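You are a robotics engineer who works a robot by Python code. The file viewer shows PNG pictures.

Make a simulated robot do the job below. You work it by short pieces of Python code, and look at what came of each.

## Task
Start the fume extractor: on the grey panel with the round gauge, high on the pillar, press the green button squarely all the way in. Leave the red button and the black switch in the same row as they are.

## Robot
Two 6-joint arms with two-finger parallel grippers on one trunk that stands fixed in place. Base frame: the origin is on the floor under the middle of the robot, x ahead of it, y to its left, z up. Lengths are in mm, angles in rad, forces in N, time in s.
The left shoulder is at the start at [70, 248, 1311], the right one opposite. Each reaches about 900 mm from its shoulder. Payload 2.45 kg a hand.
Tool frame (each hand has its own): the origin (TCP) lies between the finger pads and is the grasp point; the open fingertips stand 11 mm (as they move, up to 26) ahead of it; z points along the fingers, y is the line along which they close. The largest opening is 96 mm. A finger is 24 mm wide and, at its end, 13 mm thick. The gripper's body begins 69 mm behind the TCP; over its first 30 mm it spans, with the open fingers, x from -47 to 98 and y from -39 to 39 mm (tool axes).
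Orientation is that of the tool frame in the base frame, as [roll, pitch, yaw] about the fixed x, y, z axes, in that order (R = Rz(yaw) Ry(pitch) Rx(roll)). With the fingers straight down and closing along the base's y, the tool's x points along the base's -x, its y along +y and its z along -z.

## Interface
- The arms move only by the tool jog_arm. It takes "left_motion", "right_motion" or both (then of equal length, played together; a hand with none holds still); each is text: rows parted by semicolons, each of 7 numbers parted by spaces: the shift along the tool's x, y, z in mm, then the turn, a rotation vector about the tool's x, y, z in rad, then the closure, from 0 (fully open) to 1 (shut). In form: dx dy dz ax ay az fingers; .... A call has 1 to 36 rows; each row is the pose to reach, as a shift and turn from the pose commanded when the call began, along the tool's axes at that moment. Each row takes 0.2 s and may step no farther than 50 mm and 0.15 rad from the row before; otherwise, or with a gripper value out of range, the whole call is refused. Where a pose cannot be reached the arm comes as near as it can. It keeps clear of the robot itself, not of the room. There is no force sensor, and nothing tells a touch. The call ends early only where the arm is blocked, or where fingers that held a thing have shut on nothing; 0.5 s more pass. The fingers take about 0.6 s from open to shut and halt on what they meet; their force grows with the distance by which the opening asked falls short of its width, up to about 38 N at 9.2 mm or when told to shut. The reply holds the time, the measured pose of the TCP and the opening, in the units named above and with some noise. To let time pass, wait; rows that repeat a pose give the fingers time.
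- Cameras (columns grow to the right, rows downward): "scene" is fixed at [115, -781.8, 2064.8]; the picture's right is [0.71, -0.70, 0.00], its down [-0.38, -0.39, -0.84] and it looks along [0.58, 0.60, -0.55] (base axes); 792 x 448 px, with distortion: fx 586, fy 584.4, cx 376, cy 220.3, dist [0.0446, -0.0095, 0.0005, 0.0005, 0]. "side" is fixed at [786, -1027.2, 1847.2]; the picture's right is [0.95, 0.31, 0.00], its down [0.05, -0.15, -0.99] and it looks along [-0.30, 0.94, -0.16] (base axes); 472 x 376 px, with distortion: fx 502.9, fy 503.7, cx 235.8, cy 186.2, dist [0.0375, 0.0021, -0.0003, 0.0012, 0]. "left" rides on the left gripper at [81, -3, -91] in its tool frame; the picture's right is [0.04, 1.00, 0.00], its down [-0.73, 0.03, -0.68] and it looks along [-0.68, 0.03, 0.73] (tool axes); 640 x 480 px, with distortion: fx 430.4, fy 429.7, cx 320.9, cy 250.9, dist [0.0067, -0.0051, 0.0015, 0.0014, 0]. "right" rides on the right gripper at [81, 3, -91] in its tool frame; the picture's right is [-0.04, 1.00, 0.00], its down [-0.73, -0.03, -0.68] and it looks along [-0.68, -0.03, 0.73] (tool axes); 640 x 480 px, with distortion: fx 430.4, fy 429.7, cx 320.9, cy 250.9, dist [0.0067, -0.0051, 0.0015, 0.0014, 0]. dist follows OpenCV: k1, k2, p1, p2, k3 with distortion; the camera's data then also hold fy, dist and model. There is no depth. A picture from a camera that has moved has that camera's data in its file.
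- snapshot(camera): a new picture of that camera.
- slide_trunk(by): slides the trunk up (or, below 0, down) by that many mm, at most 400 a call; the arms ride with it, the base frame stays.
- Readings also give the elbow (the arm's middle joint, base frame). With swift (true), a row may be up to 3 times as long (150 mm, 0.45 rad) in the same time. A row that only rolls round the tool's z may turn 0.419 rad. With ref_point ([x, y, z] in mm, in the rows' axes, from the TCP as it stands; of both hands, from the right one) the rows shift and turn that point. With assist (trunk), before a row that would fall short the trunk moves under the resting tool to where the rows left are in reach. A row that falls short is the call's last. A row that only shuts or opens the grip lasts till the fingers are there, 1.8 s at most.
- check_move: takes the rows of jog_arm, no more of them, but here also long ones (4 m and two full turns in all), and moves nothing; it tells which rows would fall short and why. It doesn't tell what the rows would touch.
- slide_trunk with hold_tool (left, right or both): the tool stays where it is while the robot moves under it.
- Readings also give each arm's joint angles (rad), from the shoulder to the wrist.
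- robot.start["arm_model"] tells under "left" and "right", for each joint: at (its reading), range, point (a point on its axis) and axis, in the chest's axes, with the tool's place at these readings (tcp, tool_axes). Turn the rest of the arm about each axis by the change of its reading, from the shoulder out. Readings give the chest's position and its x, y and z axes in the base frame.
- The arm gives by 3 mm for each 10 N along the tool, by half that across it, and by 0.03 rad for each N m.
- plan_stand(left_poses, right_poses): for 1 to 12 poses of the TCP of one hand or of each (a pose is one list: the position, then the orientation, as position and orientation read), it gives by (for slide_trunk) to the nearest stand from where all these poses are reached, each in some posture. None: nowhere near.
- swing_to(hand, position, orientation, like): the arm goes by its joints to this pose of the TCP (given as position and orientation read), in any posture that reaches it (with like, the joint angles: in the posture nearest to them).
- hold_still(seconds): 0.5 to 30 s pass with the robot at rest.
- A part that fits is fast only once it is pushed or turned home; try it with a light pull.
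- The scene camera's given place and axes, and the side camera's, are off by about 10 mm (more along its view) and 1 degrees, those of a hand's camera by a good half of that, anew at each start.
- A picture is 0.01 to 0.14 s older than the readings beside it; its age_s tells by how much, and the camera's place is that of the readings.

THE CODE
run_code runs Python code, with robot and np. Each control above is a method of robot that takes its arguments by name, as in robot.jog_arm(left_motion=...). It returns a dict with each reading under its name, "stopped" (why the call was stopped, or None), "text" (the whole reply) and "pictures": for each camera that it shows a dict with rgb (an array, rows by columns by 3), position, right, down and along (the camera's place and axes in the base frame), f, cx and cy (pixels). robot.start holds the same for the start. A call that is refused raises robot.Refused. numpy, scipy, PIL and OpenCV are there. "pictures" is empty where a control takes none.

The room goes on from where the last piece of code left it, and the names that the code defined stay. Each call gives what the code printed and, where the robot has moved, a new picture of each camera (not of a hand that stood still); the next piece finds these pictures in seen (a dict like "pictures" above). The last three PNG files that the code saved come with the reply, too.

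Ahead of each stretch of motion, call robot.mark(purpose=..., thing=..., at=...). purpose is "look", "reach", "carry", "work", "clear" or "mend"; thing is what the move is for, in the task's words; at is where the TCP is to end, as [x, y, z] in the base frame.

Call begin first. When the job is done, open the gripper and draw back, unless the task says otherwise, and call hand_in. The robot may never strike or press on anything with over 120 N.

Request:
begin()

```text
The code runs in /workdir/runs/start0.
time_s: 0.0
left_position: [564.1, 249.0, 1445.2]
left_orientation: [3.14, -0.002, -3.141]
left_opening: 95.9
left_joint angles: [2.738, 0.0, 0.0, 1.237, 0.0, -1.497, 0.0]
left_elbow: [246.3, 248.5, 1643.0]
right_position: [446.7, -249.0, 1324.4]
right_orientation: [3.142, -0.003, -3.141]
right_opening: 96.2
right_joint angles: [2.969, 0.0, 0.0, 1.976, 0.0, -0.991, 0.0]
right_elbow: [165.1, -244.3, 1675.2]
trunk travel left (down, up): [-795.0, 45.0]
chest position: [4.7, 0.2, 1311.1]
chest axes: [[1.0, 0.0, -0.0032], [0.0, 1.0, 0.0], [0.0032, 0.0, 1.0]]
at 0 s; pictures: scene, right, left, side
```

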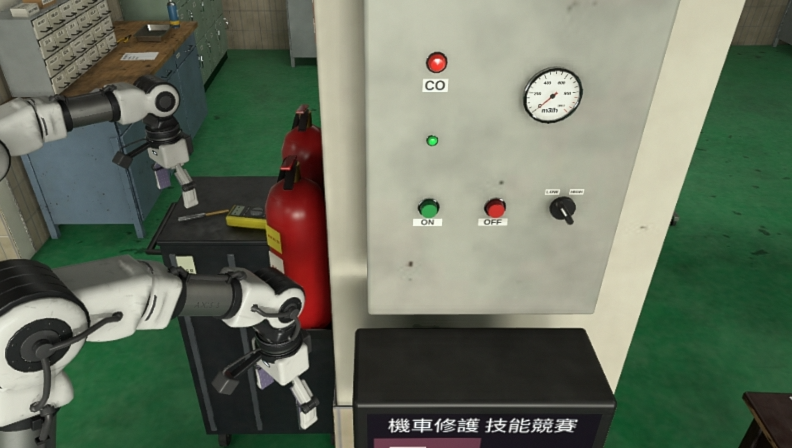

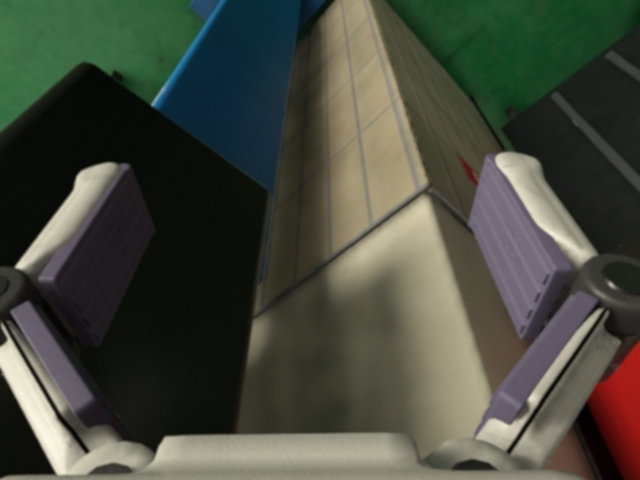

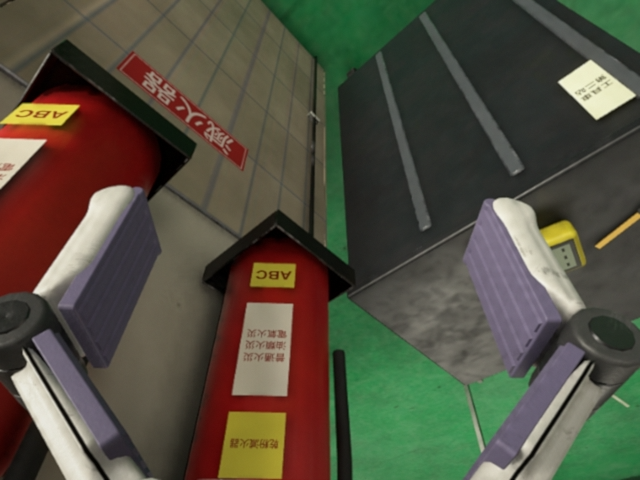

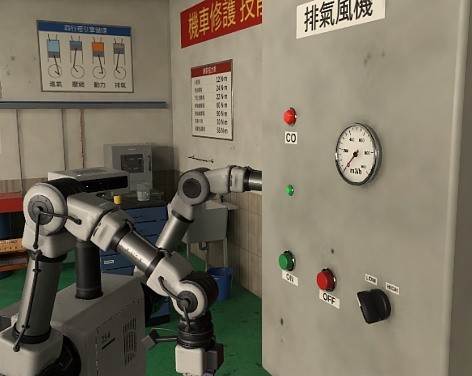

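```python
import cv2, json
from PIL import Image
S=robot.start
print(S.keys())
for k,p in S['pictures'].items():
    print(k,{a:(b if a!='rgb' else b.shape) for a,b in p.items()})
print(S['arm_model'])
def crop(p,box,s,name):
    im=Image.fromarray(p['rgb']).crop(box); im=im.resize((im.width*s,im.height*s),Image.BICUBIC); im.save(name)
crop(S['pictures']['scene'],(400,30,620,250),5,'a.png')
crop(S['pictures']['side'],(255,95,415,335),5,'b.png')
```

```text
dict_keys(['stopped', 'text', 'time_s', 'left_position', 'left_orientation', 'left_opening', 'left_joint angles', 'left_elbow', 'right_position', 'right_orientation', 'right_opening', 'right_joint angles', 'right_elbow', 'trunk travel left (down, up)', 'chest position', 'chest axes', 'pictures', 'arm_model'])
scene {'position': array([ 115. , -781.8, 2064.8]), 'right': array([ 0.7144, -0.6998,  0.    ]), 'down': array([-0.3839, -0.392 , -0.836 ]), 'along': array([ 0.585 ,  0.5972, -0.5487]), 'f': 586.0, 'cx': 376.0, 'cy': 220.3, 'fy': 584.4, 'dist': array([ 0.0446, -0.0095,  0.0005,  0.0005,  0.    ]), 'model': 'radial', 'age_s': 0.057, 'rgb': (448, 792, 3)}
right {'position': array([ 366.4, -246. , 1413.1]), 'right': array([3.960e-02, 9.992e-01, 5.000e-04]), 'down': array([ 0.7342, -0.0295,  0.6783]), 'along': array([ 0.6778, -0.0265, -0.7347]), 'f': 430.4, 'cx': 320.9, 'cy': 250.9, 'fy': 429.7, 'dist': array([ 0.0067, -0.0051,  0.0015,  0.0014,  0.    ]), 'model': 'radial', 'age_s': 0.044, 'rgb': (480, 640, 3)}
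left {'position': array([ 481.4,  246.4, 1535. ]), 'right': array([-3.960e-02,  9.992e-01,  1.000e-04]), 'down': array([0.7348, 0.029 , 0.6777]), 'along': array([ 0.6771,  0.0269, -0.7354]), 'f': 430.4, 'cx': 320.9, 'cy': 250.9, 'fy': 429.7, 'dist': array([ 0.0067, -0.0051,  0.0015,  0.0014,  0.    ]), 'model': 'radial', 'age_s': 0.045, 'rgb': (480, 640, 3)}
side {'position': array([  786. , -1027.2,  1847.2]), 'right': array([0.9513, 0.3082, 0.    ]), 'down': array([ 0.0478, -0.1475, -0.9879]), 'along': array([-0.3045,  0.9398, -0.1551]), 'f': 502.9, 'cx': 235.8, 'cy': 186.2, 'fy': 503.7, 'dist': array([ 0.0375,  0.0021, -0.0003,  0.0012,  0.    ]), 'model': 'radial', 'age_s': 0.051, 'rgb': (376, 472, 3)}
{'left': {'at': [2.73772, 0.00017, 0.0, 1.23761, 0.0, -1.49784, 0.0], 'range': [[-1.15192, 2.96706], [-0.40143, 2.56563], [0.0, 0.0], [0.03491, 2.51327], [-2.86234, 2.86234], [-2.00713, 2.00713], [-3.00197, 3.00197]], 'point': [[65.8, 175.9, 0.5], [65.8, 248.2, 0.5], [109.8, 248.2, 104.3], [240.9, 248.3, 334.4], [342.4, 248.3, 358.6], [553.5, 248.3, 344.3], [553.8, 248.3, 289.3]], 'axis': [[0.0, -1.0, 0.0], [-0.9208, 0.0, 0.39], [0.0, 0.0, 0.0], [0.0, 1.0, -0.0001], [-0.9977, 0.0, 0.0675], [0.0, -1.0, 0.0], [-0.0054, 0.0, 1.0]], 'slides': [False, False, False, False, False, False, False], 'tcp': [554.6, 248.3, 137.7], 'tool_axes': [[-1.0, 0.0, -0.0054], [0.0, 1.0, 0.0], [0.0054, 0.0, -1.0]]}, 'right': {'at': [2.96898, 0.0, 0.0, 1.97624, 0.0, -0.99047, 0.0], 'range': [[-1.15192, 2.96706], [-0.40143, 2.56563], [0.0, 0.0], [0.03491, 2.51327], [-2.86234, 2.86234], [-2.00713, 2.00713], [-3.00197, 3.00197]], 'point': [[65.8, -175.9, 0.5], [65.8, -248.2, 0.5], [84.8, -248.2, 111.6], [159.7, -248.2, 365.6], [260.2, -248.2, 337.5], [437.8, -248.2, 222.4], [438.1, -248.2, 167.4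]], 'axis': [[0.0, -1.0, 0.0], [0.9857, 0.0, -0.1686], [0.0, 0.0, 0.0], [0.0, 1.0, 0.0001], [0.8393, 0.0, -0.5437], [0.0, -1.0, 0.0], [0.0054, 0.0, -1.0]], 'slides': [False, False, False, False, False, False, False], 'tcp': [438.9, -248.2, 15.8], 'tool_axes': [[-1.0, 0.0, -0.0054], [0.0, 1.0, 0.0], [0.0054, 0.0, -1.0]]}}
at 0 s; pictures: a.png, b.png
```

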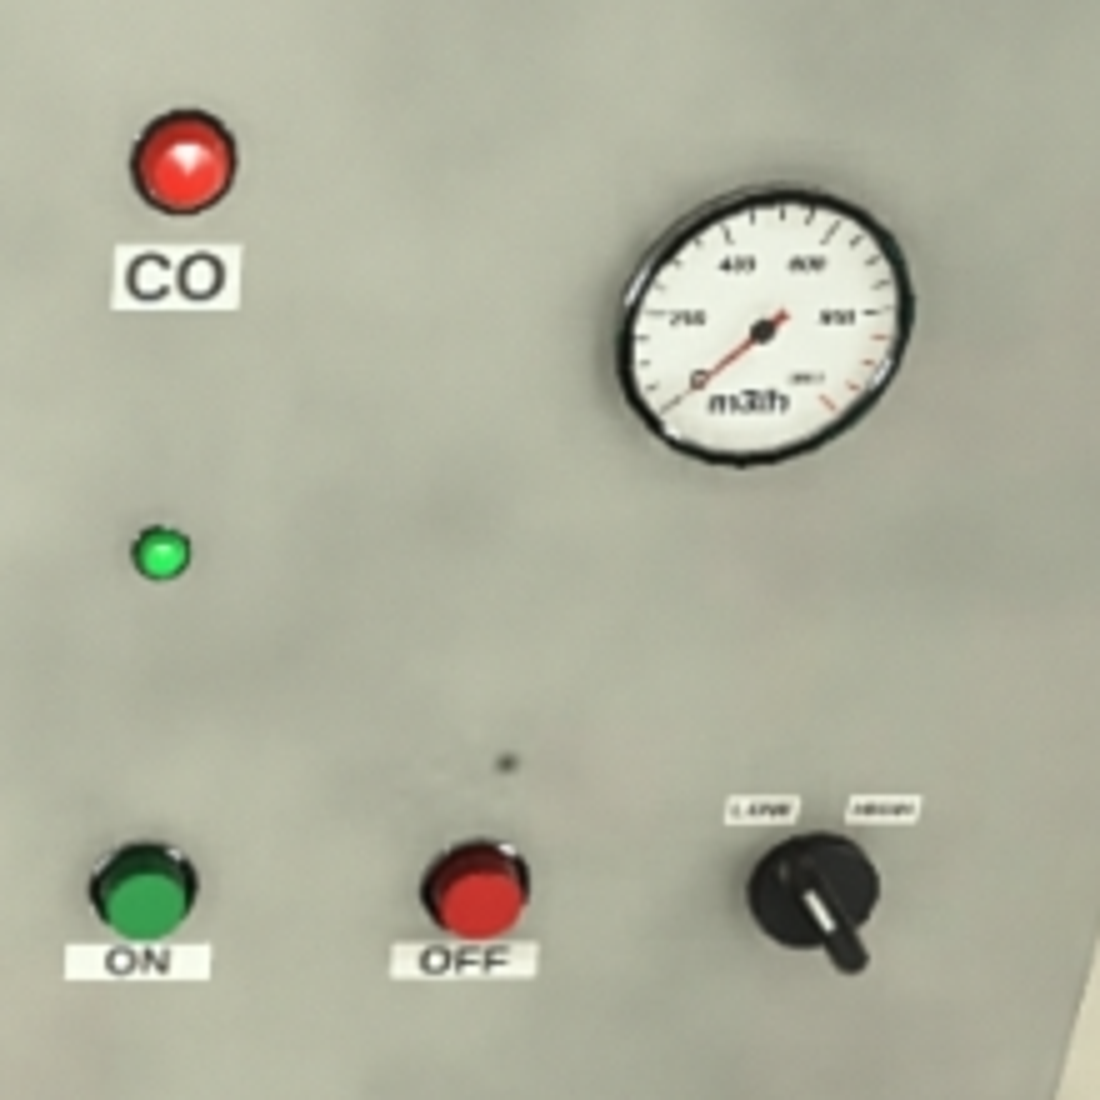

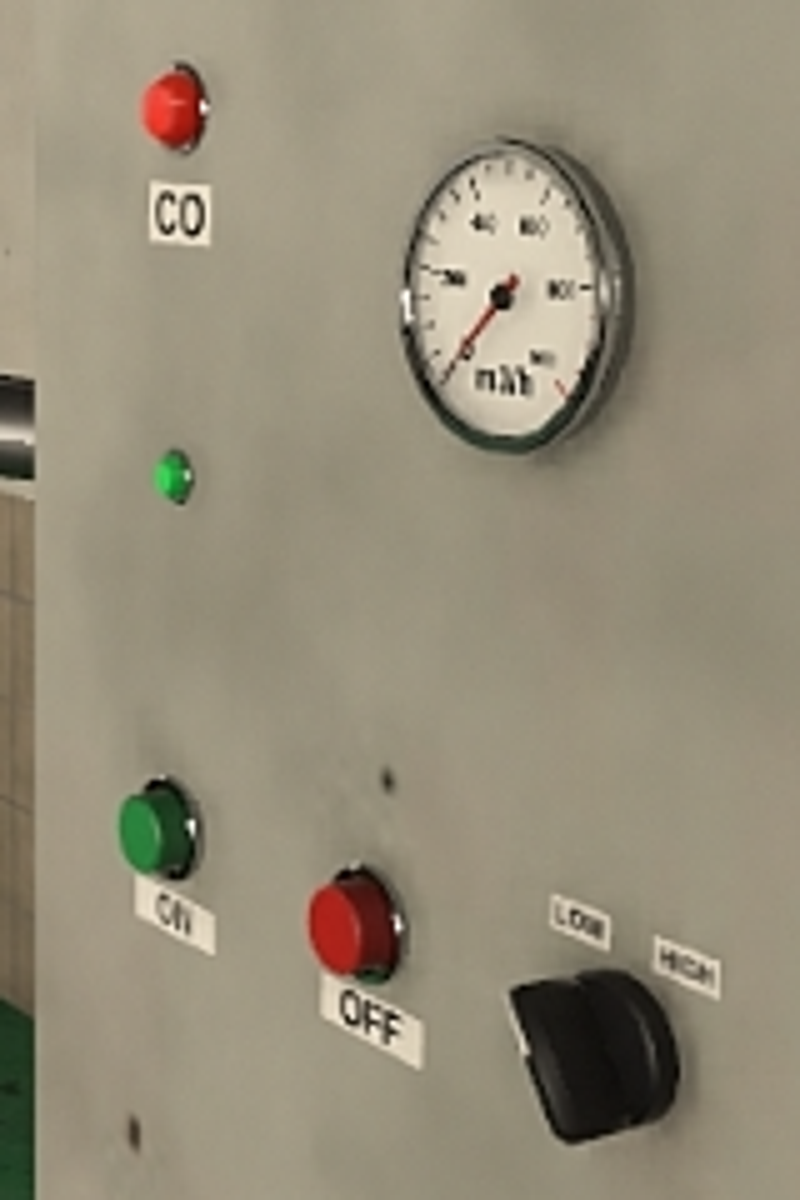

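```python
from scipy.spatial.transform import Rotation as Rot
np.set_printoptions(precision=3,suppress=True)
def KM(p): return np.array([[p['f'],0,p['cx']],[0,p['fy'],p['cy']],[0,0,1.]])
def RM(p): return np.array([p['right'],p['down'],p['along']]).T
def ray(p,uv):
    n=cv2.undistortPoints(np.array([[uv]],float),KM(p),np.array(p['dist']))[0,0]
    d=RM(p)@np.array([n[0],n[1],1]); return np.array(p['position'],float),d/np.linalg.norm(d)
def proj(p,X):
    c=(np.atleast_2d(X)-p['position'])@RM(p)
    return cv2.projectPoints(c.astype(float),np.zeros(3),np.zeros(3),KM(p),np.array(p['dist']))[0][:,0]
def tri(rs):
    A=sum(np.eye(3)-np.outer(d,d) for o,d in rs); b=sum((np.eye(3)-np.outer(d,d))@o for o,d in rs)
    X=np.linalg.solve(A,b); return X,[np.linalg.norm(np.cross(X-o,d)) for o,d in rs]
sc=S['pictures']['scene']; sd=S['pictures']['side']
ca=lambda x,y:(400+(x+.5)/5-.5,30+(y+.5)/5-.5)
cb=lambda x,y:(255+(x+.5)/5-.5,95+(y+.5)/5-.5)
F={'green':(ca(144,906),cb(139,834)),'red':(ca(479,905),cb(332,929)),'ON':(ca(138,962),cb(175,914)),'OFF':(ca(464,960),cb(372,1019)),
'CO':(ca(177,277),cb(180,213)),'dirt':(ca(507,763),cb(388,779)),'LOW':(ca(762,809),cb(581,922)),'HIGH':(ca(884,808),cb(686,967)),'hub':(ca(763,330),cb(502,296)),
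'dirt2':((410.5,263.5),cb(134,1132)),'lamp':(ca(161,553),cb(172,477))}
P={}
for k,(a,b) in F.items():
    P[k],e=tri([ray(sc,a),ray(sd,b)]); print(k,P[k],np.array(e))
Q=np.array([P[k] for k in ['ON','OFF','CO','dirt','LOW','HIGH','dirt2']]); c=Q.mean(0); u,s,vt=np.linalg.svd(Q-c); print(c,s,vt[2])
u,s,vt=np.linalg.svd((Q-c)[:,:2]); print(s,vt, np.degrees(np.arctan2(*vt[1][::-1])))
for cam in (sc,sd): print(proj(cam,S['right_position']),proj(cam,S['left_position']))
crop(sc,(180,240,380,448),5,'a.png')
crop(sd,(100,150,280,376),5,'b.png')
```

```text
green [ 637.755 -350.169 1633.976] [3.259 3.259]
red [ 701.795 -414.594 1634.903] [3.389 3.389]
ON [ 646.57  -341.924 1608.208] [2.789 2.789]
OFF [ 711.177 -406.275 1609.047] [3.087 3.087]
CO [ 644.549 -342.662 1808.96 ] [2.904 2.904]
dirt [ 713.772 -409.663 1673.096] [2.922 2.922]
LOW [ 763.576 -459.102 1658.464] [3.363 3.363]
HIGH [ 786.458 -482.091 1658.827] [3.494 3.494]
hub [ 740.007 -446.888 1797.895] [2.951 2.951]
dirt2 [ 632.127 -326.768 1534.07 ] [2.817 2.817]
lamp [ 643.971 -343.447 1735.698] [3.118 3.118]
[ 699.747 -395.498 1650.096] [218.327 199.403   0.174] [0.706 0.709 0.009]
[211.211   1.912] [[ 0.708 -0.706]
 [-0.706 -0.708]] -134.92232121452122
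[[288.884 401.196]] [[182.53  192.147]]
[[190.069 399.585]] [[304.89  261.464]]
at 0 s; pictures: a.png, b.png
```

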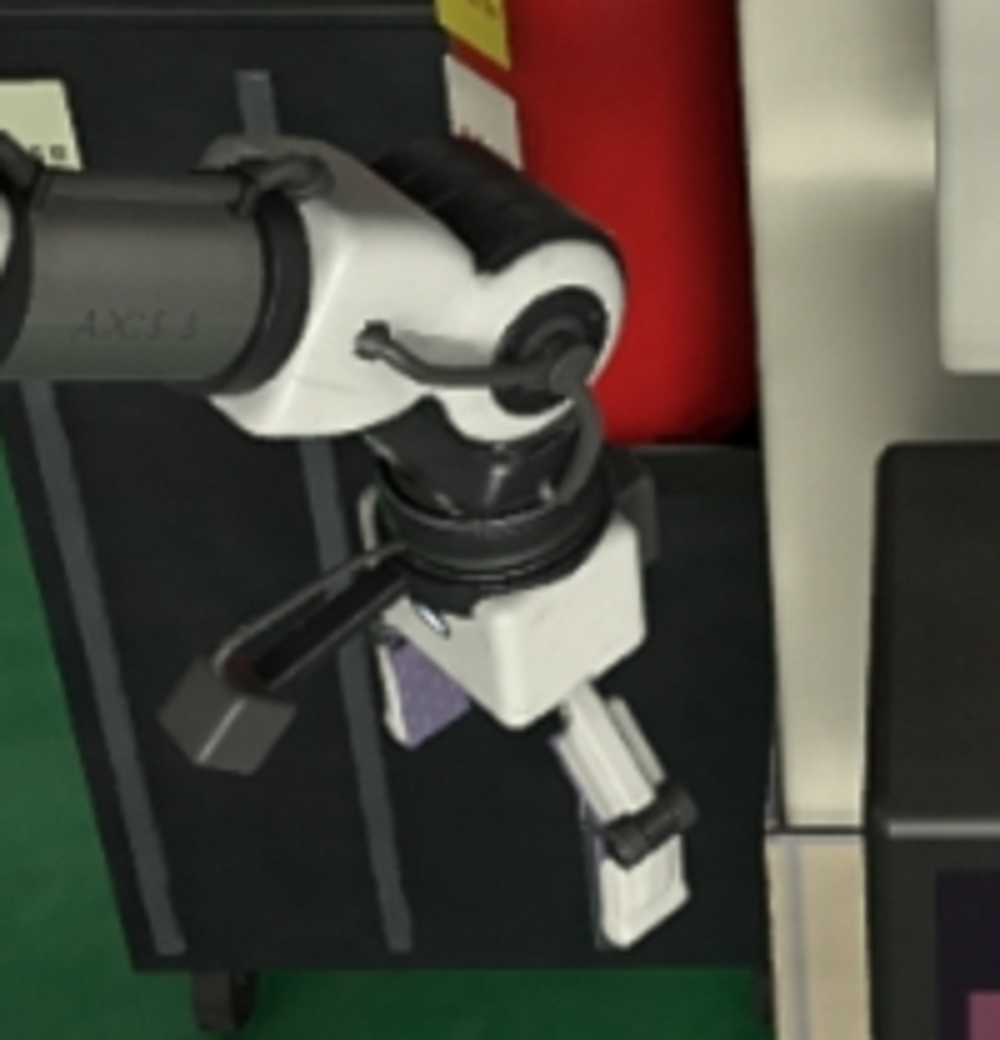

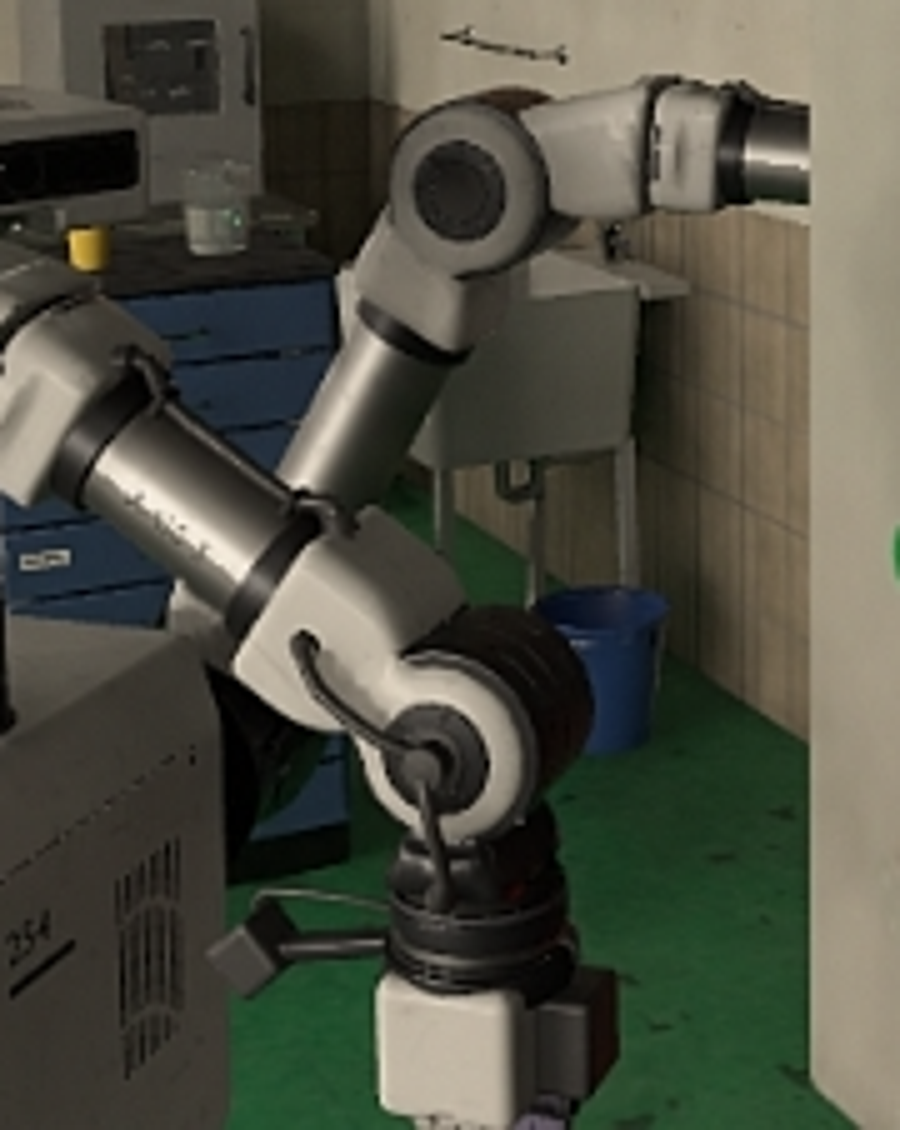

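```python
n=np.array([1,1,0])/2**.5; uu=np.array([1,-1,0])/2**.5; zz=np.array([0,0,1.])
B=np.array([uu,n,zz])
def onpl(p,uv,nn,d0):
    o,d=ray(p,uv); return o+d*(d0-o@nn)/(d@nn)
dp=P['ON']@n; print('panel n',dp,'green',B@P['green'],'red',B@P['red'],'tcp',B@S['right_position'])
for uv in [(368,313),(593,313),(365,0),(681,0)]: print('panel',B@onpl(sc,uv,n,dp))
rc=S['pictures']['right']
X,e=tri([ray(sc,(335,405)),ray(rc,(429,188))]); print('pillar corner at tile line',B@X,e)
dpil=X@n
for uv in [(357,329),(585,329)]: Y=onpl(sc,uv,n,dpil); print('box back top',B@Y)
for uv in [(355,406),(615,406)]: print('box front top',B@onpl(sc,uv,zz,Y[2]))
Y2=onpl(rc,(270,192),n,dpil); print('box back bottom',B@Y2,'front bottom',B@onpl(rc,(85,63),zz,Y2[2]))
am=S['arm_model']['right']
def fk(q,st=S):
    R=np.eye(3); t=np.zeros(3); pts=[]
    for i in range(7):
        a=np.array(am['axis'][i]); p=np.array(am['point'][i]); pts.append(R@p+t)
        if np.linalg.norm(a)<.5: continue
        Ri=Rot.from_rotvec(a/np.linalg.norm(a)*(q[i]-am['at'][i])).as_matrix()
        t=R@(p-Ri@p)+t; R=R@Ri
    C=np.array(st['chest axes']).T; c0=np.array(st['chest position'])
    return C@(R@np.array(am['tcp'])+t)+c0, C@R@np.array(am['tool_axes']).T, np.array(pts)@C.T+c0
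print(fk(S['right_joint angles']))
from scipy.optimize import least_squares
idx=[0,1,3,4,5,6]; rg=np.array(am['range'])[idx]
def ik(p,R,q0):
    def f(x):
        q=np.zeros(7); q[idx]=x; a,b,_=fk(q); return np.r_[a-p,200*Rot.from_matrix(b@R.T).as_rotvec()]
    r=least_squares(f,np.clip(np.array(q0)[idx],rg[:,0]+1e-4,rg[:,1]-1e-4),bounds=(rg[:,0],rg[:,1])); q=np.zeros(7); q[idx]=r.x; return q,np.linalg.norm(r.fun)
for name,x in [('cam left',-uu),('cam down',-zz),('cam up',zz)]:
    R=np.array([x,np.cross(n,x),n]).T
    for back in (90,20):
        q,e=ik(P['green']-back*n,R,[2.5,.3,0,1.3,1.5,-1.2,0]); print(name,back,q,round(e,2),fk(q)[2][3])
```

```text
panel n 215.41763288537345 green [ 698.568  203.354 1633.976] red [ 789.407  203.082 1634.903] tcp [ 491.934  139.795 1324.4  ]
panel [ 614.535  215.418 1440.034]
panel [ 962.164  215.418 1444.555]
panel [ 614.67   215.418 1909.61 ]
panel [ 963.586  215.418 1908.003]
pillar corner at tile line [ 538.776  329.718 1070.716] [np.float64(8.358145550433585), np.float64(8.358145550433566)]
box back top [ 590.512  329.718 1296.154]
box back top [1010.013  329.718 1301.944]
box front top [ 594.226  149.694 1301.944]
box front top [1006.707  156.578 1301.944]
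box back bottom [837.092 329.718 749.759] front bottom [840.395 -18.527 749.759]
(array([ 443.625, -248.   , 1325.57 ]), array([[-1.   ,  0.   ,  0.002],
       [ 0.   ,  1.   , -0.   ],
       [-0.002, -0.   , -1.   ]]), array([[  70.502, -175.7  , 1311.389],
       [  70.502, -248.   , 1311.389],
       [  89.855, -248.   , 1422.429],
       [ 165.563, -248.   , 1676.191],
       [ 265.98 , -248.   , 1647.795],
       [ 443.242, -248.   , 1532.173],
       [ 443.351, -248.   , 1477.172]]))
cam left 90 [ 2.967  0.696  0.     1.245  0.829 -1.054  0.095] 17.39 [ 151.106 -488.818 1590.003]
cam left 20 [ 2.917  0.575  0.     1.321  1.023 -0.92  -0.017] 0.0 [ 170.975 -452.251 1611.894]
cam down 90 [ 2.967  0.696  0.     1.245  0.829 -1.054 -1.475] 17.4 [ 151.108 -488.808 1590.012]
cam down 20 [ 2.917  0.575  0.     1.321  1.023 -0.92  -1.588] 0.0 [ 170.961 -452.244 1611.903]
cam up 90 [ 2.967  0.696  0.     1.245  0.829 -1.054  1.666] 17.4 [ 151.105 -488.823 1589.999]
cam up 20 [ 2.917  0.575  0.     1.321  1.023 -0.92   1.554] 0.0 [ 170.956 -452.258 1611.895]
at 0 s; pictures: none, as the robot has not moved
```

```python
def vplane(p,uv):
    o,d=ray(p,uv); m=np.cross(d,zz); m/=np.linalg.norm(m); return m,o@m
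print('box back-left top',B@onpl(sc,(356,329),*vplane(rc,(262,250))))
print('box front-left top',B@onpl(sc,(354,406),*vplane(rc,(85,63))))
S2=dict(S); S2['chest position']=np.array(S['chest position'])+[0,0,40]
def ik(p,R,q0,st):
    def f(x):
        q=np.zeros(7); q[idx]=x; a,b,_=fk(q,st); return np.r_[a-p,200*Rot.from_matrix(b@R.T).as_rotvec()]
    r=least_squares(f,np.clip(np.array(q0)[idx],rg[:,0]+1e-4,rg[:,1]-1e-4),bounds=(rg[:,0],rg[:,1])); q=np.zeros(7); q[idx]=r.x; return q,np.linalg.norm(r.fun)
Rg=np.array([-uu,np.cross(n,-uu),n]).T
for back in (100,90,80,70,10):
    print(back,ik(P['green']-back*n,Rg,[2.5,.3,0,1.3,1.5,-1.2,0],S2))
q0=np.array(S['right_joint angles']); q1,_=ik(P['green']-85*n,Rg,[2.5,.3,0,1.3,1.5,-1.2,0],S2)
import itertools
def handpts(cl):
    w=48*(1-cl)
    L=[(x,y,z) for x in(-12,12) for y in(-w-13,w+13) for z in (26,)]
    L+=[(x,y,z) for x in(-15,15) for y in(-w-35,w+35) for z in (-30,)]
    L+=[(x,y,z) for x in(-47,47) for y in(-45,45) for z in (-69,-130,-207)]
    L+=[(x,y,z) for x in(105,) for y in(-25,25) for z in (-69,-120)]
    return np.array(L,float)
boxes={'box':([595,35,1100],[950,190,1440]),'panel':([612,213,1438],[965,340,2200]),'pillar':([535,320,0],[1100,900,3000])}
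def clr(p,R,cl):
    W=(handpts(cl)@R.T+p)@B.T
    return {k:round(np.linalg.norm(np.maximum(0,np.maximum(np.array(a)-W,W-np.array(b))),axis=1).min()) for k,(a,b) in boxes.items()}
for s in np.linspace(0,1,13):
    q=q0+(q1-q0)*s; p,R,_=fk(q,S2); print(round(s,2),B@p,clr(p,R,min(1,s*4)))
```

```text
box back-left top [ 596.875  184.844 1435.124]
box front-left top [ 599.779   42.703 1433.319]
100 (array([ 2.967,  0.767,  0.   ,  1.322,  0.806, -1.04 ,  0.012]), np.float64(24.457585660636546))
90 (array([ 2.967,  0.753,  0.   ,  1.346,  0.832, -1.007, -0.008]), np.float64(20.57975279267563))
80 (array([ 2.967,  0.738,  0.   ,  1.37 ,  0.859, -0.975, -0.027]), np.float64(16.543815475988694))
70 (array([ 2.967,  0.723,  0.   ,  1.392,  0.887, -0.944, -0.048]), np.float64(12.353966552427035))
10 (array([ 2.899,  0.599,  0.   ,  1.422,  1.086, -0.876, -0.155]), np.float64(1.0477040223158661e-12))
0.0 [ 489.053  138.328 1365.57 ] {'box': 37, 'panel': 94, 'pillar': 125}
0.08 [ 497.407  155.419 1381.214] {'box': 30, 'panel': 82, 'pillar': 113}
0.17 [ 507.419  170.488 1399.486] {'box': 26, 'panel': 72, 'pillar': 105}
0.25 [ 519.245  183.071 1420.108] {'box': 33, 'panel': 64, 'pillar': 102}
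0.33 [ 533.005  192.726 1442.728] {'box': 30, 'panel': 50, 'pillar': 99}
0.42 [ 548.772  199.038 1466.925] {'box': 34, 'panel': 31, 'pillar': 92}
0.5 [ 566.568  201.636 1492.216] {'box': 41, 'panel': 15, 'pillar': 88}
0.58 [ 586.365  200.2   1518.066] {'box': 58, 'panel': 15, 'pillar': 89}
0.67 [ 608.071  194.466 1543.897] {'box': 80, 'panel': 0, 'pillar': 94}
0.75 [ 631.539  184.244 1569.105] {'box': 107, 'panel': 0, 'pillar': 105}
0.83 [ 656.56   169.414 1593.066] {'box': 124, 'panel': 14, 'pillar': 121}
0.92 [ 682.866  149.936 1615.155] {'box': 138, 'panel': 34, 'pillar': 141}
1.0 [ 710.134  125.854 1634.761] {'box': 150, 'panel': 60, 'pillar': 167}
at 0 s; pictures: none, as the robot has not moved
```

```python
for dz in (0,-40,-80,-120,-160):
    S2=dict(S); S2['chest position']=np.array(S['chest position'])+[0,0,dz]
    for back in (100,80,60,45,10):
        q,e=ik(P['green']-back*n,Rg,[2.5,.3,0,1.3,1.5,-1.2,0],S2); print(dz,back,q,round(e,1))
eul=Rot.from_matrix(Rg).as_euler('xyz'); print(eul)
for b in (100,80,60,50): print(b,robot.plan_stand(right_poses=[list(P['green']-k*n)+list(eul) for k in (b,40,5)]))
```

```text
0 100 [ 2.967  0.709  0.     1.221  0.806 -1.086  0.113] 20.9
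0 80 [ 2.967  0.682  0.     1.268  0.853 -1.022  0.078] 13.7
0 60 [ 2.967  0.652  0.     1.312  0.904 -0.961  0.041] 6.0
0 45 [ 2.966  0.628  0.     1.342  0.945 -0.919  0.014] 0.0
0 10 [ 2.897  0.554  0.     1.311  1.052 -0.921 -0.027] 0.0
-40 100 [ 2.967  0.657  0.     1.122  0.806 -1.119  0.211] 14.7
-40 80 [ 2.967  0.631  0.     1.168  0.847 -1.057  0.18 ] 8.3
-40 60 [ 2.967  0.603  0.     1.212  0.892 -0.997  0.147] 1.3
-40 45 [ 2.946  0.576  0.     1.211  0.931 -0.983  0.13 ] 0.0
-40 10 [ 2.881  0.509  0.     1.178  1.021 -0.976  0.103] 0.0
-80 100 [ 2.967  0.611  0.     1.026  0.806 -1.138  0.305] 6.0
-80 80 [ 2.967  0.586  0.     1.072  0.842 -1.079  0.276] 0.3
-80 60 [ 2.934  0.552  0.     1.063  0.887 -1.065  0.261] 0.0
-80 45 [ 2.908  0.527  0.     1.051  0.92  -1.058  0.252] 0.0
-80 10 [ 2.846  0.468  0.     1.014  0.993 -1.044  0.238] 0.0
-120 100 [ 2.933  0.563  0.     0.881  0.816 -1.189  0.406] 0.0
-120 80 [ 2.903  0.533  0.     0.872  0.853 -1.173  0.397] 0.0
-120 60 [ 2.87   0.503  0.     0.858  0.888 -1.158  0.391] 0.0
-120 45 [ 2.845  0.481  0.     0.844  0.914 -1.148  0.388] 0.0
-120 10 [ 2.782  0.428  0.     0.797  0.971 -1.13   0.39 ] 0.0
-160 100 [ 2.812  0.51   0.     0.579  0.851 -1.324  0.559] 0.0
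-160 80 [ 2.782  0.484  0.     0.564  0.877 -1.305  0.559] 0.0
-160 60 [ 2.747  0.457  0.     0.54   0.903 -1.29   0.563] 0.0
-160 45 [ 2.719  0.437  0.     0.514  0.922 -1.281  0.571] 0.0
-160 10 [ 2.634  0.389  0.     0.412  0.963 -1.273  0.608] 0.0
[1.571 0.    2.356]
100 {'stopped': None, 'text': 'by: -100.0', 'by': -100.0, 'pictures': {}}
80 {'stopped': None, 'text': 'by: -100.0', 'by': -100.0, 'pictures': {}}
60 {'stopped': None, 'text': 'by: -100.0', 'by': -100.0, 'pictures': {}}
50 {'stopped': None, 'text': 'by: -100.0', 'by': -100.0, 'pictures': {}}
at 0 s; pictures: scene, side
```

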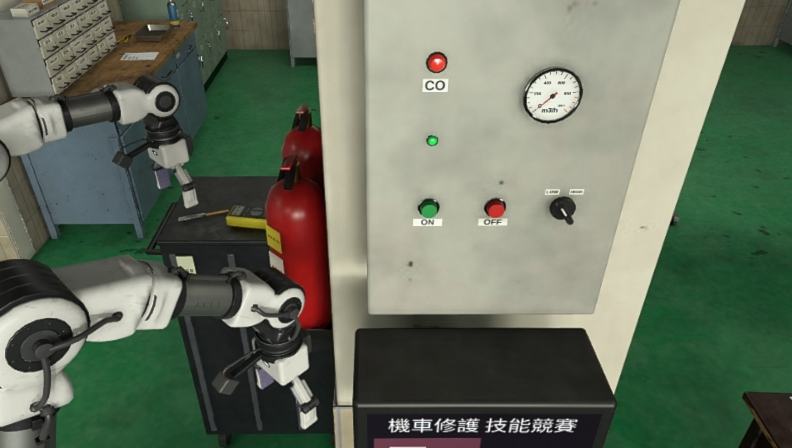

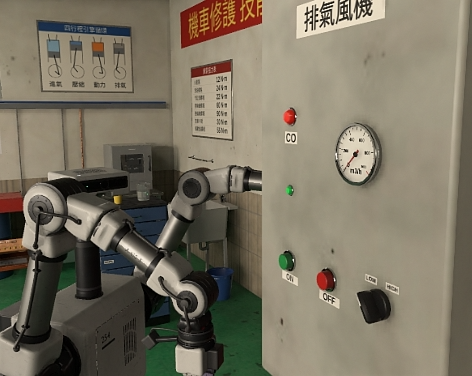

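```python
def Rpitch(a): return Rot.from_rotvec(-uu*a).as_matrix()@Rg
print(Rpitch(.3)[:,2])
for a in (.2,.3,.35,.4,.45):
    for back,dz in ((85,0),(85,20),(75,15)):
        q,e=ik(P['green']-back*n+dz*zz,Rpitch(a),[2.5,.3,0,1.3,1.5,-1.2,0],S); print(a,back,dz,q,round(e,1))
```

```text
[ 0.676  0.676 -0.296]
0.2 85 0 [ 2.967  0.63   0.     1.163  0.623 -1.108  0.294] 8.3
0.2 85 20 [ 2.967  0.607  0.     1.115  0.626 -1.129  0.335] 4.6
0.2 75 15 [ 2.967  0.599  0.     1.149  0.642 -1.091  0.315] 2.4
0.3 85 0 [ 2.967  0.6    0.     1.126  0.53  -1.147  0.375] 3.0
0.3 85 20 [ 2.96   0.577  0.     1.068  0.539 -1.178  0.411] 0.0
0.3 75 15 [ 2.949  0.567  0.     1.084  0.556 -1.156  0.396] 0.0
0.35 85 0 [ 2.967  0.585  0.     1.11   0.488 -1.166  0.41 ] 0.0
0.35 85 20 [ 2.941  0.559  0.     1.021  0.505 -1.225  0.445] 0.0
0.35 75 15 [ 2.931  0.549  0.     1.038  0.521 -1.202  0.432] 0.0
0.4 85 0 [ 2.949  0.566  0.     1.066  0.455 -1.212  0.442] 0.0
0.4 85 20 [ 2.92   0.541  0.     0.972  0.474 -1.274  0.476] 0.0
0.4 75 15 [ 2.911  0.531  0.     0.99   0.488 -1.251  0.465] 0.0
0.45 85 0 [ 2.929  0.547  0.     1.021  0.425 -1.26   0.472] 0.0
0.45 85 20 [ 2.897  0.522  0.     0.92   0.446 -1.326  0.504] 0.0
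0.45 75 15 [ 2.889  0.513  0.     0.939  0.458 -1.302  0.495] 0.0
at 0 s; pictures: none, as the robot has not moved
```

```python
pL=P['green']-80*n+15*zz; RL=Rpitch(.35)
q1,e=ik(pL,RL,[2.5,.3,0,1.3,1.5,-1.2,0],S); print(q1,e)
p0=np.array(S['right_position']); R0=Rot.from_euler('xyz',S['right_orientation']).as_matrix()
rv=Rot.from_matrix(R0.T@RL).as_rotvec(); print(rv,np.linalg.norm(rv))
def bez(Ps,s):
    Ps=[np.array(a,float) for a in Ps]
    while len(Ps)>1: Ps=[a+(b-a)*s for a,b in zip(Ps[:-1],Ps[1:])]
    return Ps[0]
C=[p0,B.T@[495,145,1490],B.T@[560,125,1635],pL]
N=16; path=[]; q=q0
for i in range(1,N+1):
    t=i/N; s=t*t*(3-2*t)
    p=bez(C,s); R=R0@Rot.from_rotvec(rv*(s**1.4)).as_matrix(); cl=min(1,i/5)
    q,e=ik(p,R,q,S); path.append((p,R,cl)); print(i,B@p,q,round(e,1),clr(p,R,max(0,min(1,(i-2)/5))),(B@fk(q)[2][5]).round())
def rows(path,pc,Rc):
    return '; '.join(' '.join(f'{v:.4f}' for v in np.r_[Rc.T@(p-pc),Rot.from_matrix(Rc.T@R).as_rotvec(),cl]) for p,R,cl in path)
m1=rows(path,p0,R0)
print([round(np.linalg.norm(a[0]-b[0])) for a,b in zip(path,path[1:])],[round(Rot.from_matrix(a[1].T@b[1]).magnitude(),3) for a,b in zip(path,path[1:])])
print(robot.check_move(right_motion=m1)['text'])
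```

```text
[ 2.94   0.557  0.     1.041  0.511 -1.206  0.434] 1.324628658578014e-13
[-1.156 -0.481  0.682] 1.4256598221923251
1 [ 492.061  139.961 1329.971] [ 2.964  0.005  0.     1.954 -0.003 -1.012  0.002] 0.0 {'box': 34, 'panel': 90, 'pillar': 122} [ 493.  140. 1537.]
2 [ 492.673  140.33  1345.624] [ 2.967  0.013  0.     1.907  0.001 -1.072  0.005] 4.3 {'box': 33, 'panel': 91, 'pillar': 122} [ 498.  142. 1551.]
3 [ 494.375  140.626 1369.634] [ 2.967  0.032  0.     1.829  0.01  -1.163  0.014] 11.3 {'box': 34, 'panel': 91, 'pillar': 123} [ 509.  144. 1573.]
4 [ 497.952  140.555 1400.095] [ 2.967  0.063  0.     1.729  0.025 -1.269  0.03 ] 18.4 {'box': 40, 'panel': 93, 'pillar': 124} [ 524.  141. 1603.]
5 [ 504.207  139.893 1434.922] [ 2.967  0.102  0.     1.613  0.048 -1.377  0.055] 24.1 {'box': 46, 'panel': 96, 'pillar': 128} [ 541.  133. 1637.]
6 [ 513.814  138.545 1471.906] [ 2.967  0.149  0.     1.489  0.08  -1.472  0.091] 27.2 {'box': 60, 'panel': 86, 'pillar': 135} [ 559.  117. 1673.]
7 [ 527.196  136.568 1508.813] [ 2.967  0.201  0.     1.366  0.121 -1.544  0.139] 27.2 {'box': 68, 'panel': 74, 'pillar': 146} [ 577.   94. 1707.]
8 [ 544.438  134.144 1543.547] [ 2.967  0.255  0.     1.255  0.169 -1.582  0.196] 24.3 {'box': 85, 'panel': 66, 'pillar': 159} [ 595.   66. 1734.]
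9 [ 565.215  131.541 1574.324] [ 2.967  0.31   0.     1.165  0.222 -1.582  0.258] 19.6 {'box': 109, 'panel': 69, 'pillar': 160} [ 613.   35. 1753.]
10 [ 588.763  129.049 1599.856] [ 2.967  0.365  0.     1.101  0.276 -1.548  0.317] 14.3 {'box': 132, 'panel': 58, 'pillar': 161} [ 630.    5. 1761.]
11 [ 613.879  126.918 1619.484] [ 2.967  0.417  0.     1.064  0.329 -1.484  0.366] 9.2 {'box': 151, 'panel': 56, 'pillar': 163} [ 647.  -21. 1760.]
12 [ 638.958  125.304 1633.249] [ 2.967  0.464  0.     1.051  0.379 -1.404  0.402] 4.8 {'box': 167, 'panel': 57, 'pillar': 164} [ 662.  -42. 1753.]
13 [ 662.075  124.244 1641.846] [ 2.967  0.504  0.     1.055  0.424 -1.318  0.423] 1.1 {'box': 177, 'panel': 59, 'pillar': 166} [ 675.  -56. 1741.]
14 [ 681.112  123.664 1646.457] [ 2.956  0.533  0.     1.05   0.466 -1.257  0.432] 0.0 {'box': 184, 'panel': 60, 'pillar': 167} [ 687.  -65. 1731.]
15 [ 693.927  123.416 1648.455] [ 2.944  0.551  0.     1.043  0.499 -1.22   0.434] 0.0 {'box': 186, 'panel': 61, 'pillar': 168} [ 695.  -69. 1723.]
16 [ 698.568  123.354 1648.976] [ 2.94   0.557  0.     1.041  0.511 -1.206  0.434] 0.0 {'box': 186, 'panel': 61, 'pillar': 168} [ 699.  -71. 1720.]
[16, 24, 31, 35, 38, 39, 39, 37, 35, 32, 29, 25, 20, 13, 5] [0.015, 0.033, 0.055, 0.078, 0.1, 0.12, 0.136, 0.146, 0.151, 0.148, 0.139, 0.121, 0.096, 0.063, 0.022]
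right hand would fall short: row 2, 3, 4, 5, 6, 7, 8, 9, 10, 11, 12, 13, 14, 15, 16 (row 2: joint 1 at its end (1 is at the shoulder); short by 17.0 mm and 0.017 rad; another posture of the arm reaches the last pose; with assist the robot looks for a place from which the rows are in reach)
at 0 s; pictures: scene, side
```

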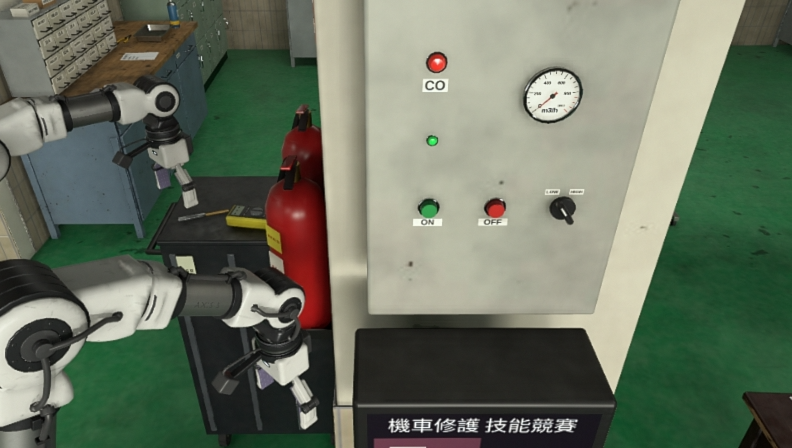

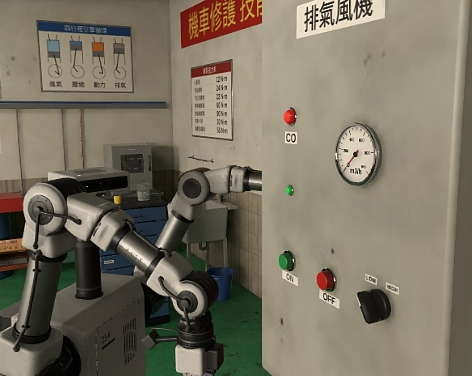

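```python
off=p0-fk(q0)[0]; print(off)
for j1 in (2.96,2.945,2.93,2.915,2.90):
    qq=q1.copy(); qq[0]=j1; pth=[]
    for s in np.linspace(0,1,15)[1:]:
        q=q0+(qq-q0)*s; q[0]=j1; p,R,_=fk(q); pth.append((p+off,R,1))
    print(j1,robot.check_move(right_motion=rows(pth,p0,R0))['text'])
```

```text
[ 3.075 -1.    -1.17 ]
2.96 every row is in reach
2.945 every row is in reach
2.93 every row is in reach
2.915 every row is in reach
2.9 every row is in reach
at 0 s; pictures: scene, side
```

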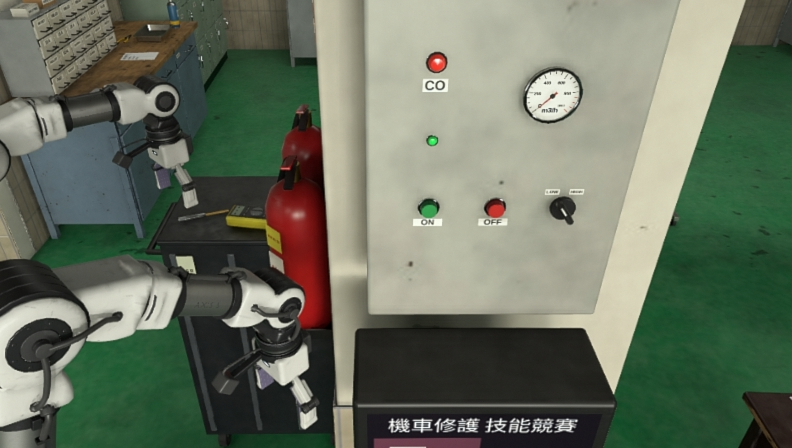

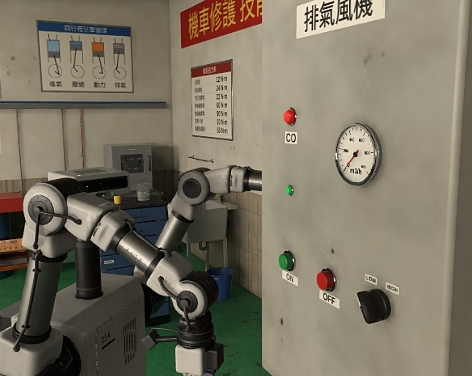

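```python
from scipy.optimize import minimize
q1,e=ik(pL-off,RL,q1,S); print(q1,e)
def clrv(p,R,cl):
    W=(handpts(cl)@R.T+p)@B.T
    return np.array([np.linalg.norm(np.maximum(0,np.maximum(np.array(a)-W,W-np.array(b))),axis=1).min() for k,(a,b) in boxes.items()])
def qpath(x,s):
    a=q0+(q1-q0)/3; b=q0+(q1-q0)*2/3; a=a.copy(); b=b.copy(); a[idx]+=x[:6]; b[idx]+=x[6:]
    return bez([q0,a,b,q1],s)
ss=np.linspace(0,1,17)
def res(x):
    qs=[qpath(x,s) for s in ss]; F_=[fk(q) for q in qs]; r=[]
    ps=np.array([f[0]+off for f in F_])
    r+=list(np.diff(ps,axis=0).ravel()/25)
    r+=list(np.diff(np.array(qs),axis=0).ravel()/.12)
    for s,q,f,p in zip(ss[1:],qs[1:],F_[1:],ps[1:]):
        c=clrv(p,f[1],min(1,s*5)); r+=list(np.maximum(0,np.array([45,55,55])-c)/6); r.append(max(0,q[0]-2.955)/.003)
    return np.array(r)
sol=least_squares(res,np.zeros(12),max_nfev=40); print(sol.x,sol.cost)
N=18; path=[]
for i in range(1,N+1):
    t=i/N; s=t*t*(3-2*t); q=qpath(sol.x,s); p,R,J=fk(q); p=p+off
    path.append((p,R,min(1,i/3))); print(i,(B@p).round(),q,clr(p,R,max(0,min(1,(i-2)/3))),(B@J[5]).round())
m1=rows(path,p0,R0)
print([round(np.linalg.norm(a[0]-b[0])) for a,b in zip(path,path[1:])],[round(Rot.from_matrix(a[1].T@b[1]).magnitude(),3) for a,b in zip(path,path[1:])])
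ext=[(P['green']-b*n+dz*zz,Rpitch(a),1) for b,dz,a in ((68,9,.24),(56,4,.12),(42,0,0),(30,0,0),(10,0,0))]
print(robot.check_move(right_motion=rows(path+ext,p0,R0))['text'])
```

```text
[ 2.951  0.558  0.     1.052  0.506 -1.203  0.438] 4.37332057488733e-13
[-0.069 -0.29  -0.089  0.114 -0.812 -0.55   0.019  0.301 -0.072 -0.039
 -0.509 -0.351] 18.279314120077604
1 [ 490.  140. 1327.] [ 2.967 -0.003  0.     1.965  0.007 -1.014 -0.011] {'box': 35, 'panel': 88, 'pillar': 121} [ 490.  140. 1534.]
2 [ 485.  141. 1333.] [ 2.962 -0.008  0.     1.936  0.028 -1.078 -0.039] {'box': 38, 'panel': 82, 'pillar': 116} [ 492.  145. 1541.]
3 [ 479.  143. 1345.] [ 2.955 -0.009  0.     1.89   0.059 -1.169 -0.078] {'box': 45, 'panel': 73, 'pillar': 109} [ 497.  151. 1551.]
4 [ 472.  147. 1361.] [ 2.948 -0.001  0.     1.831  0.095 -1.274 -0.119] {'box': 47, 'panel': 64, 'pillar': 104} [ 505.  155. 1565.]
5 [ 469.  151. 1382.] [ 2.942  0.023  0.     1.763  0.134 -1.377 -0.153] {'box': 47, 'panel': 57, 'pillar': 101} [ 517.  155. 1583.]
6 [ 471.  154. 1406.] [ 2.938  0.066  0.     1.688  0.174 -1.468 -0.174] {'box': 43, 'panel': 55, 'pillar': 106} [ 533.  148. 1603.]
7 [ 480.  154. 1433.] [ 2.936  0.126  0.     1.61   0.212 -1.538 -0.177] {'box': 45, 'panel': 62, 'pillar': 113} [ 554.  133. 1625.]
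8 [ 496.  153. 1460.] [ 2.938  0.201  0.     1.531  0.247 -1.579 -0.158] {'box': 57, 'panel': 50, 'pillar': 119} [ 579.  110. 1645.]
9 [ 519.  148. 1486.] [ 2.941  0.283  0.     1.454  0.281 -1.592 -0.119] {'box': 60, 'panel': 57, 'pillar': 133} [ 606.   80. 1661.]
10 [ 547.  142. 1510.] [ 2.945  0.365  0.     1.38   0.313 -1.578 -0.062] {'box': 60, 'panel': 52, 'pillar': 151} [ 632.   46. 1673.]
11 [ 578.  135. 1533.] [ 2.95   0.439  0.     1.311  0.344 -1.54   0.011] {'box': 67, 'panel': 64, 'pillar': 156} [ 655.   13. 1681.]
12 [ 608.  128. 1555.] [ 2.953  0.498  0.     1.248  0.375 -1.486  0.092] {'box': 87, 'panel': 54, 'pillar': 161} [ 674.  -18. 1687.]
13 [ 637.  123. 1576.] [ 2.955  0.54   0.     1.192  0.406 -1.423  0.177] {'box': 110, 'panel': 58, 'pillar': 165} [ 687.  -41. 1692.]
14 [ 660.  120. 1597.] [ 2.956  0.563  0.     1.144  0.435 -1.357  0.258] {'box': 132, 'panel': 62, 'pillar': 169} [ 695.  -58. 1698.]
15 [ 678.  120. 1617.] [ 2.955  0.57   0.     1.105  0.462 -1.296  0.33 ] {'box': 153, 'panel': 63, 'pillar': 170} [ 698.  -67. 1706.]
16 [ 690.  121. 1633.] [ 2.953  0.567  0.     1.077  0.485 -1.247  0.387] {'box': 171, 'panel': 62, 'pillar': 169} [ 698.  -71. 1713.]
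17 [ 697.  123. 1645.] [ 2.951  0.561  0.     1.058  0.5   -1.214  0.424] {'box': 183, 'panel': 61, 'pillar': 168} [ 696.  -72. 1719.]
18 [ 699.  123. 1649.] [ 2.951  0.558  0.     1.052  0.506 -1.203  0.438] {'box': 186, 'panel': 61, 'pillar': 168} [ 696.  -72. 1721.]
[8, 13, 18, 21, 25, 28, 32, 35, 38, 39, 38, 36, 32, 27, 20, 13, 5] [0.045, 0.065, 0.076, 0.083, 0.09, 0.101, 0.116, 0.135, 0.152, 0.165, 0.169, 0.163, 0.147, 0.123, 0.092, 0.057, 0.02]
right hand would fall short: row 20 (row 20: joint 1 at its end (1 is at the shoulder); short by 13.0 mm and 0.122 rad; another posture of the arm reaches the last pose; with assist the robot looks for a place from which the rows are in reach)
at 0 s; pictures: scene, side
```

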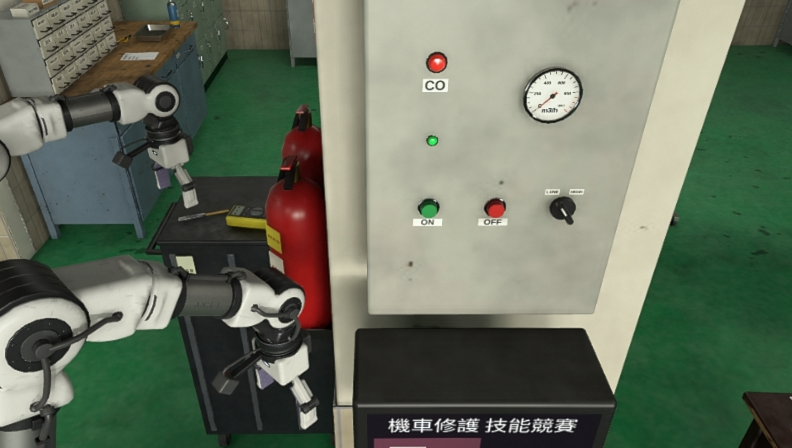

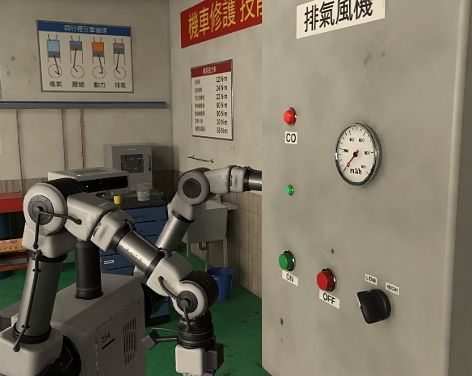

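```python
N=22; path=[]
for i in range(1,N+1):
    t=i/N; s=t*t*(3-2*t); q=qpath(sol.x,s); p,R,J=fk(q); path.append((p+off,R,min(1,i/3)))
m1=rows(path,p0,R0)
ck=robot.check_move(right_motion=m1)['text']; print(ck)
assert 'every row' in ck
robot.mark(purpose='reach',thing='green button',at=[float(v) for v in pL])
r1=robot.jog_arm(right_motion=m1); print(r1['text'])
```

```text
every row is in reach
time_s: 5.6
left_position: [563.0, 247.1, 1444.3]
left_orientation: [3.138, -0.002, -3.141]
left_opening: 95.9
left_joint angles: [2.737, 0.0, 0.0, 1.237, 0.0, -1.499, 0.0]
left_elbow: [244.9, 250.6, 1644.5]
right_position: [579.3, -405.5, 1648.5]
right_orientation: [1.918, 0.005, 2.355]
right_opening: 0.2
right_joint angles: [2.967, 0.559, 0.0, 1.072, 0.503, -1.189, 0.435]
right_elbow: [156.4, -445.3, 1618.6]
right joints allow a turn about the tool's z of: [2.443, -3.316]
trunk travel left (down, up): [-795.0, 45.0]
chest position: [3.8, -0.5, 1311.4]
chest axes: [[1.0, 0.0, -0.003], [0.0, 1.0, 0.001], [0.003, -0.001, 1.0]]
at 6 s; pictures: scene, right, side
```

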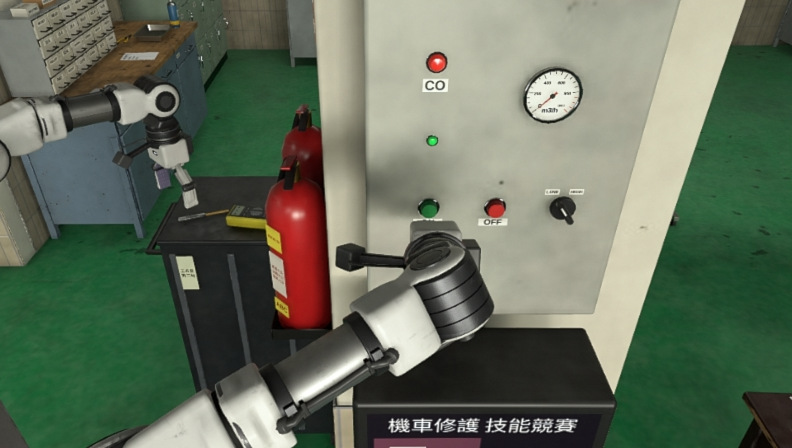

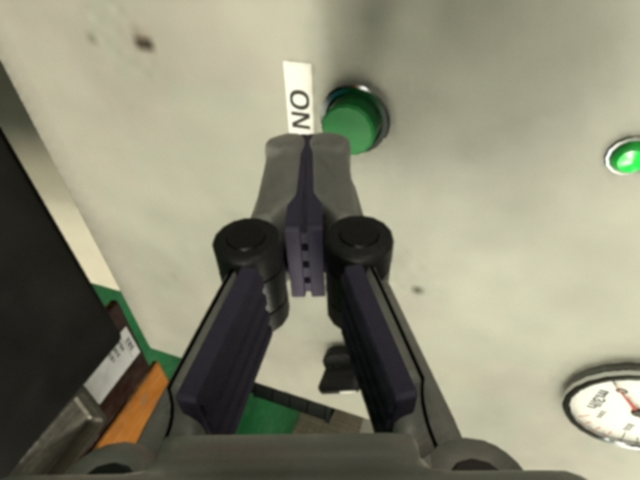

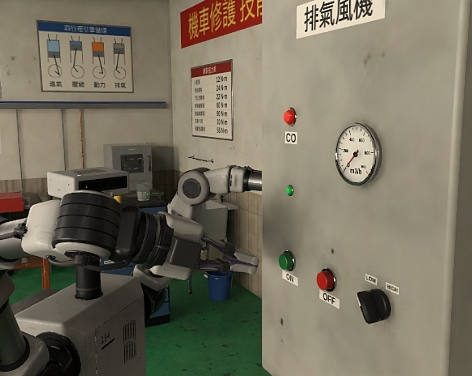

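```python
h1=seen['right']; sd1=seen['side']; sc1=seen['scene']
for k in P: print(k,proj(h1,P[k]))
def pose(r): return np.array(r['right_position']),Rot.from_euler('xyz',r['right_orientation']).as_matrix()
pa,Ra=pose(r1)
for t in [(12,0,26),(12,13,26),(12,-13,26),(12,0,11),(0,0,0),(-12,0,26),(-12,0,11)]: print(t,proj(h1,pa+Ra@t),proj(sd1,pa+Ra@t))
crop(h1,(240,50,410,220),6,'a.png')
crop(sd1,(190,220,350,320),7,'b.png')
crop(h1,(0,0,640,480),2,'c.png')
```

```text
green [[351.185 119.309]]
red [[350.963 270.002]]
ON [[305.218 101.829]]
OFF [[315.993 247.498]]
CO [[871.705 170.19 ]]
dirt [[421.434 276.522]]
LOW [[387.924 341.831]]
HIGH [[385.44  367.822]]
hub [[638.903 394.151]]
dirt2 [[158.135  41.827]]
lamp [[620.502 140.69 ]]
(12, 0, 26) [[316.199 158.304]] [[243.953 258.217]]
(12, 13, 26) [[358.176 156.731]] [[246.757 249.281]]
(12, -13, 26) [[274.488 159.868]] [[241.148 267.161]]
(12, 0, 11) [[315.748 185.675]] [[234.91  256.001]]
(0, 0, 0) [[317.5   242.721]] [[232.082 256.604]]
(-12, 0, 26) [[319.587 218.823]] [[252.272 262.841]]
(-12, 0, 11) [[319.469 247.804]] [[243.029 260.602]]
at 6 s; pictures: a.png, b.png, c.png
```

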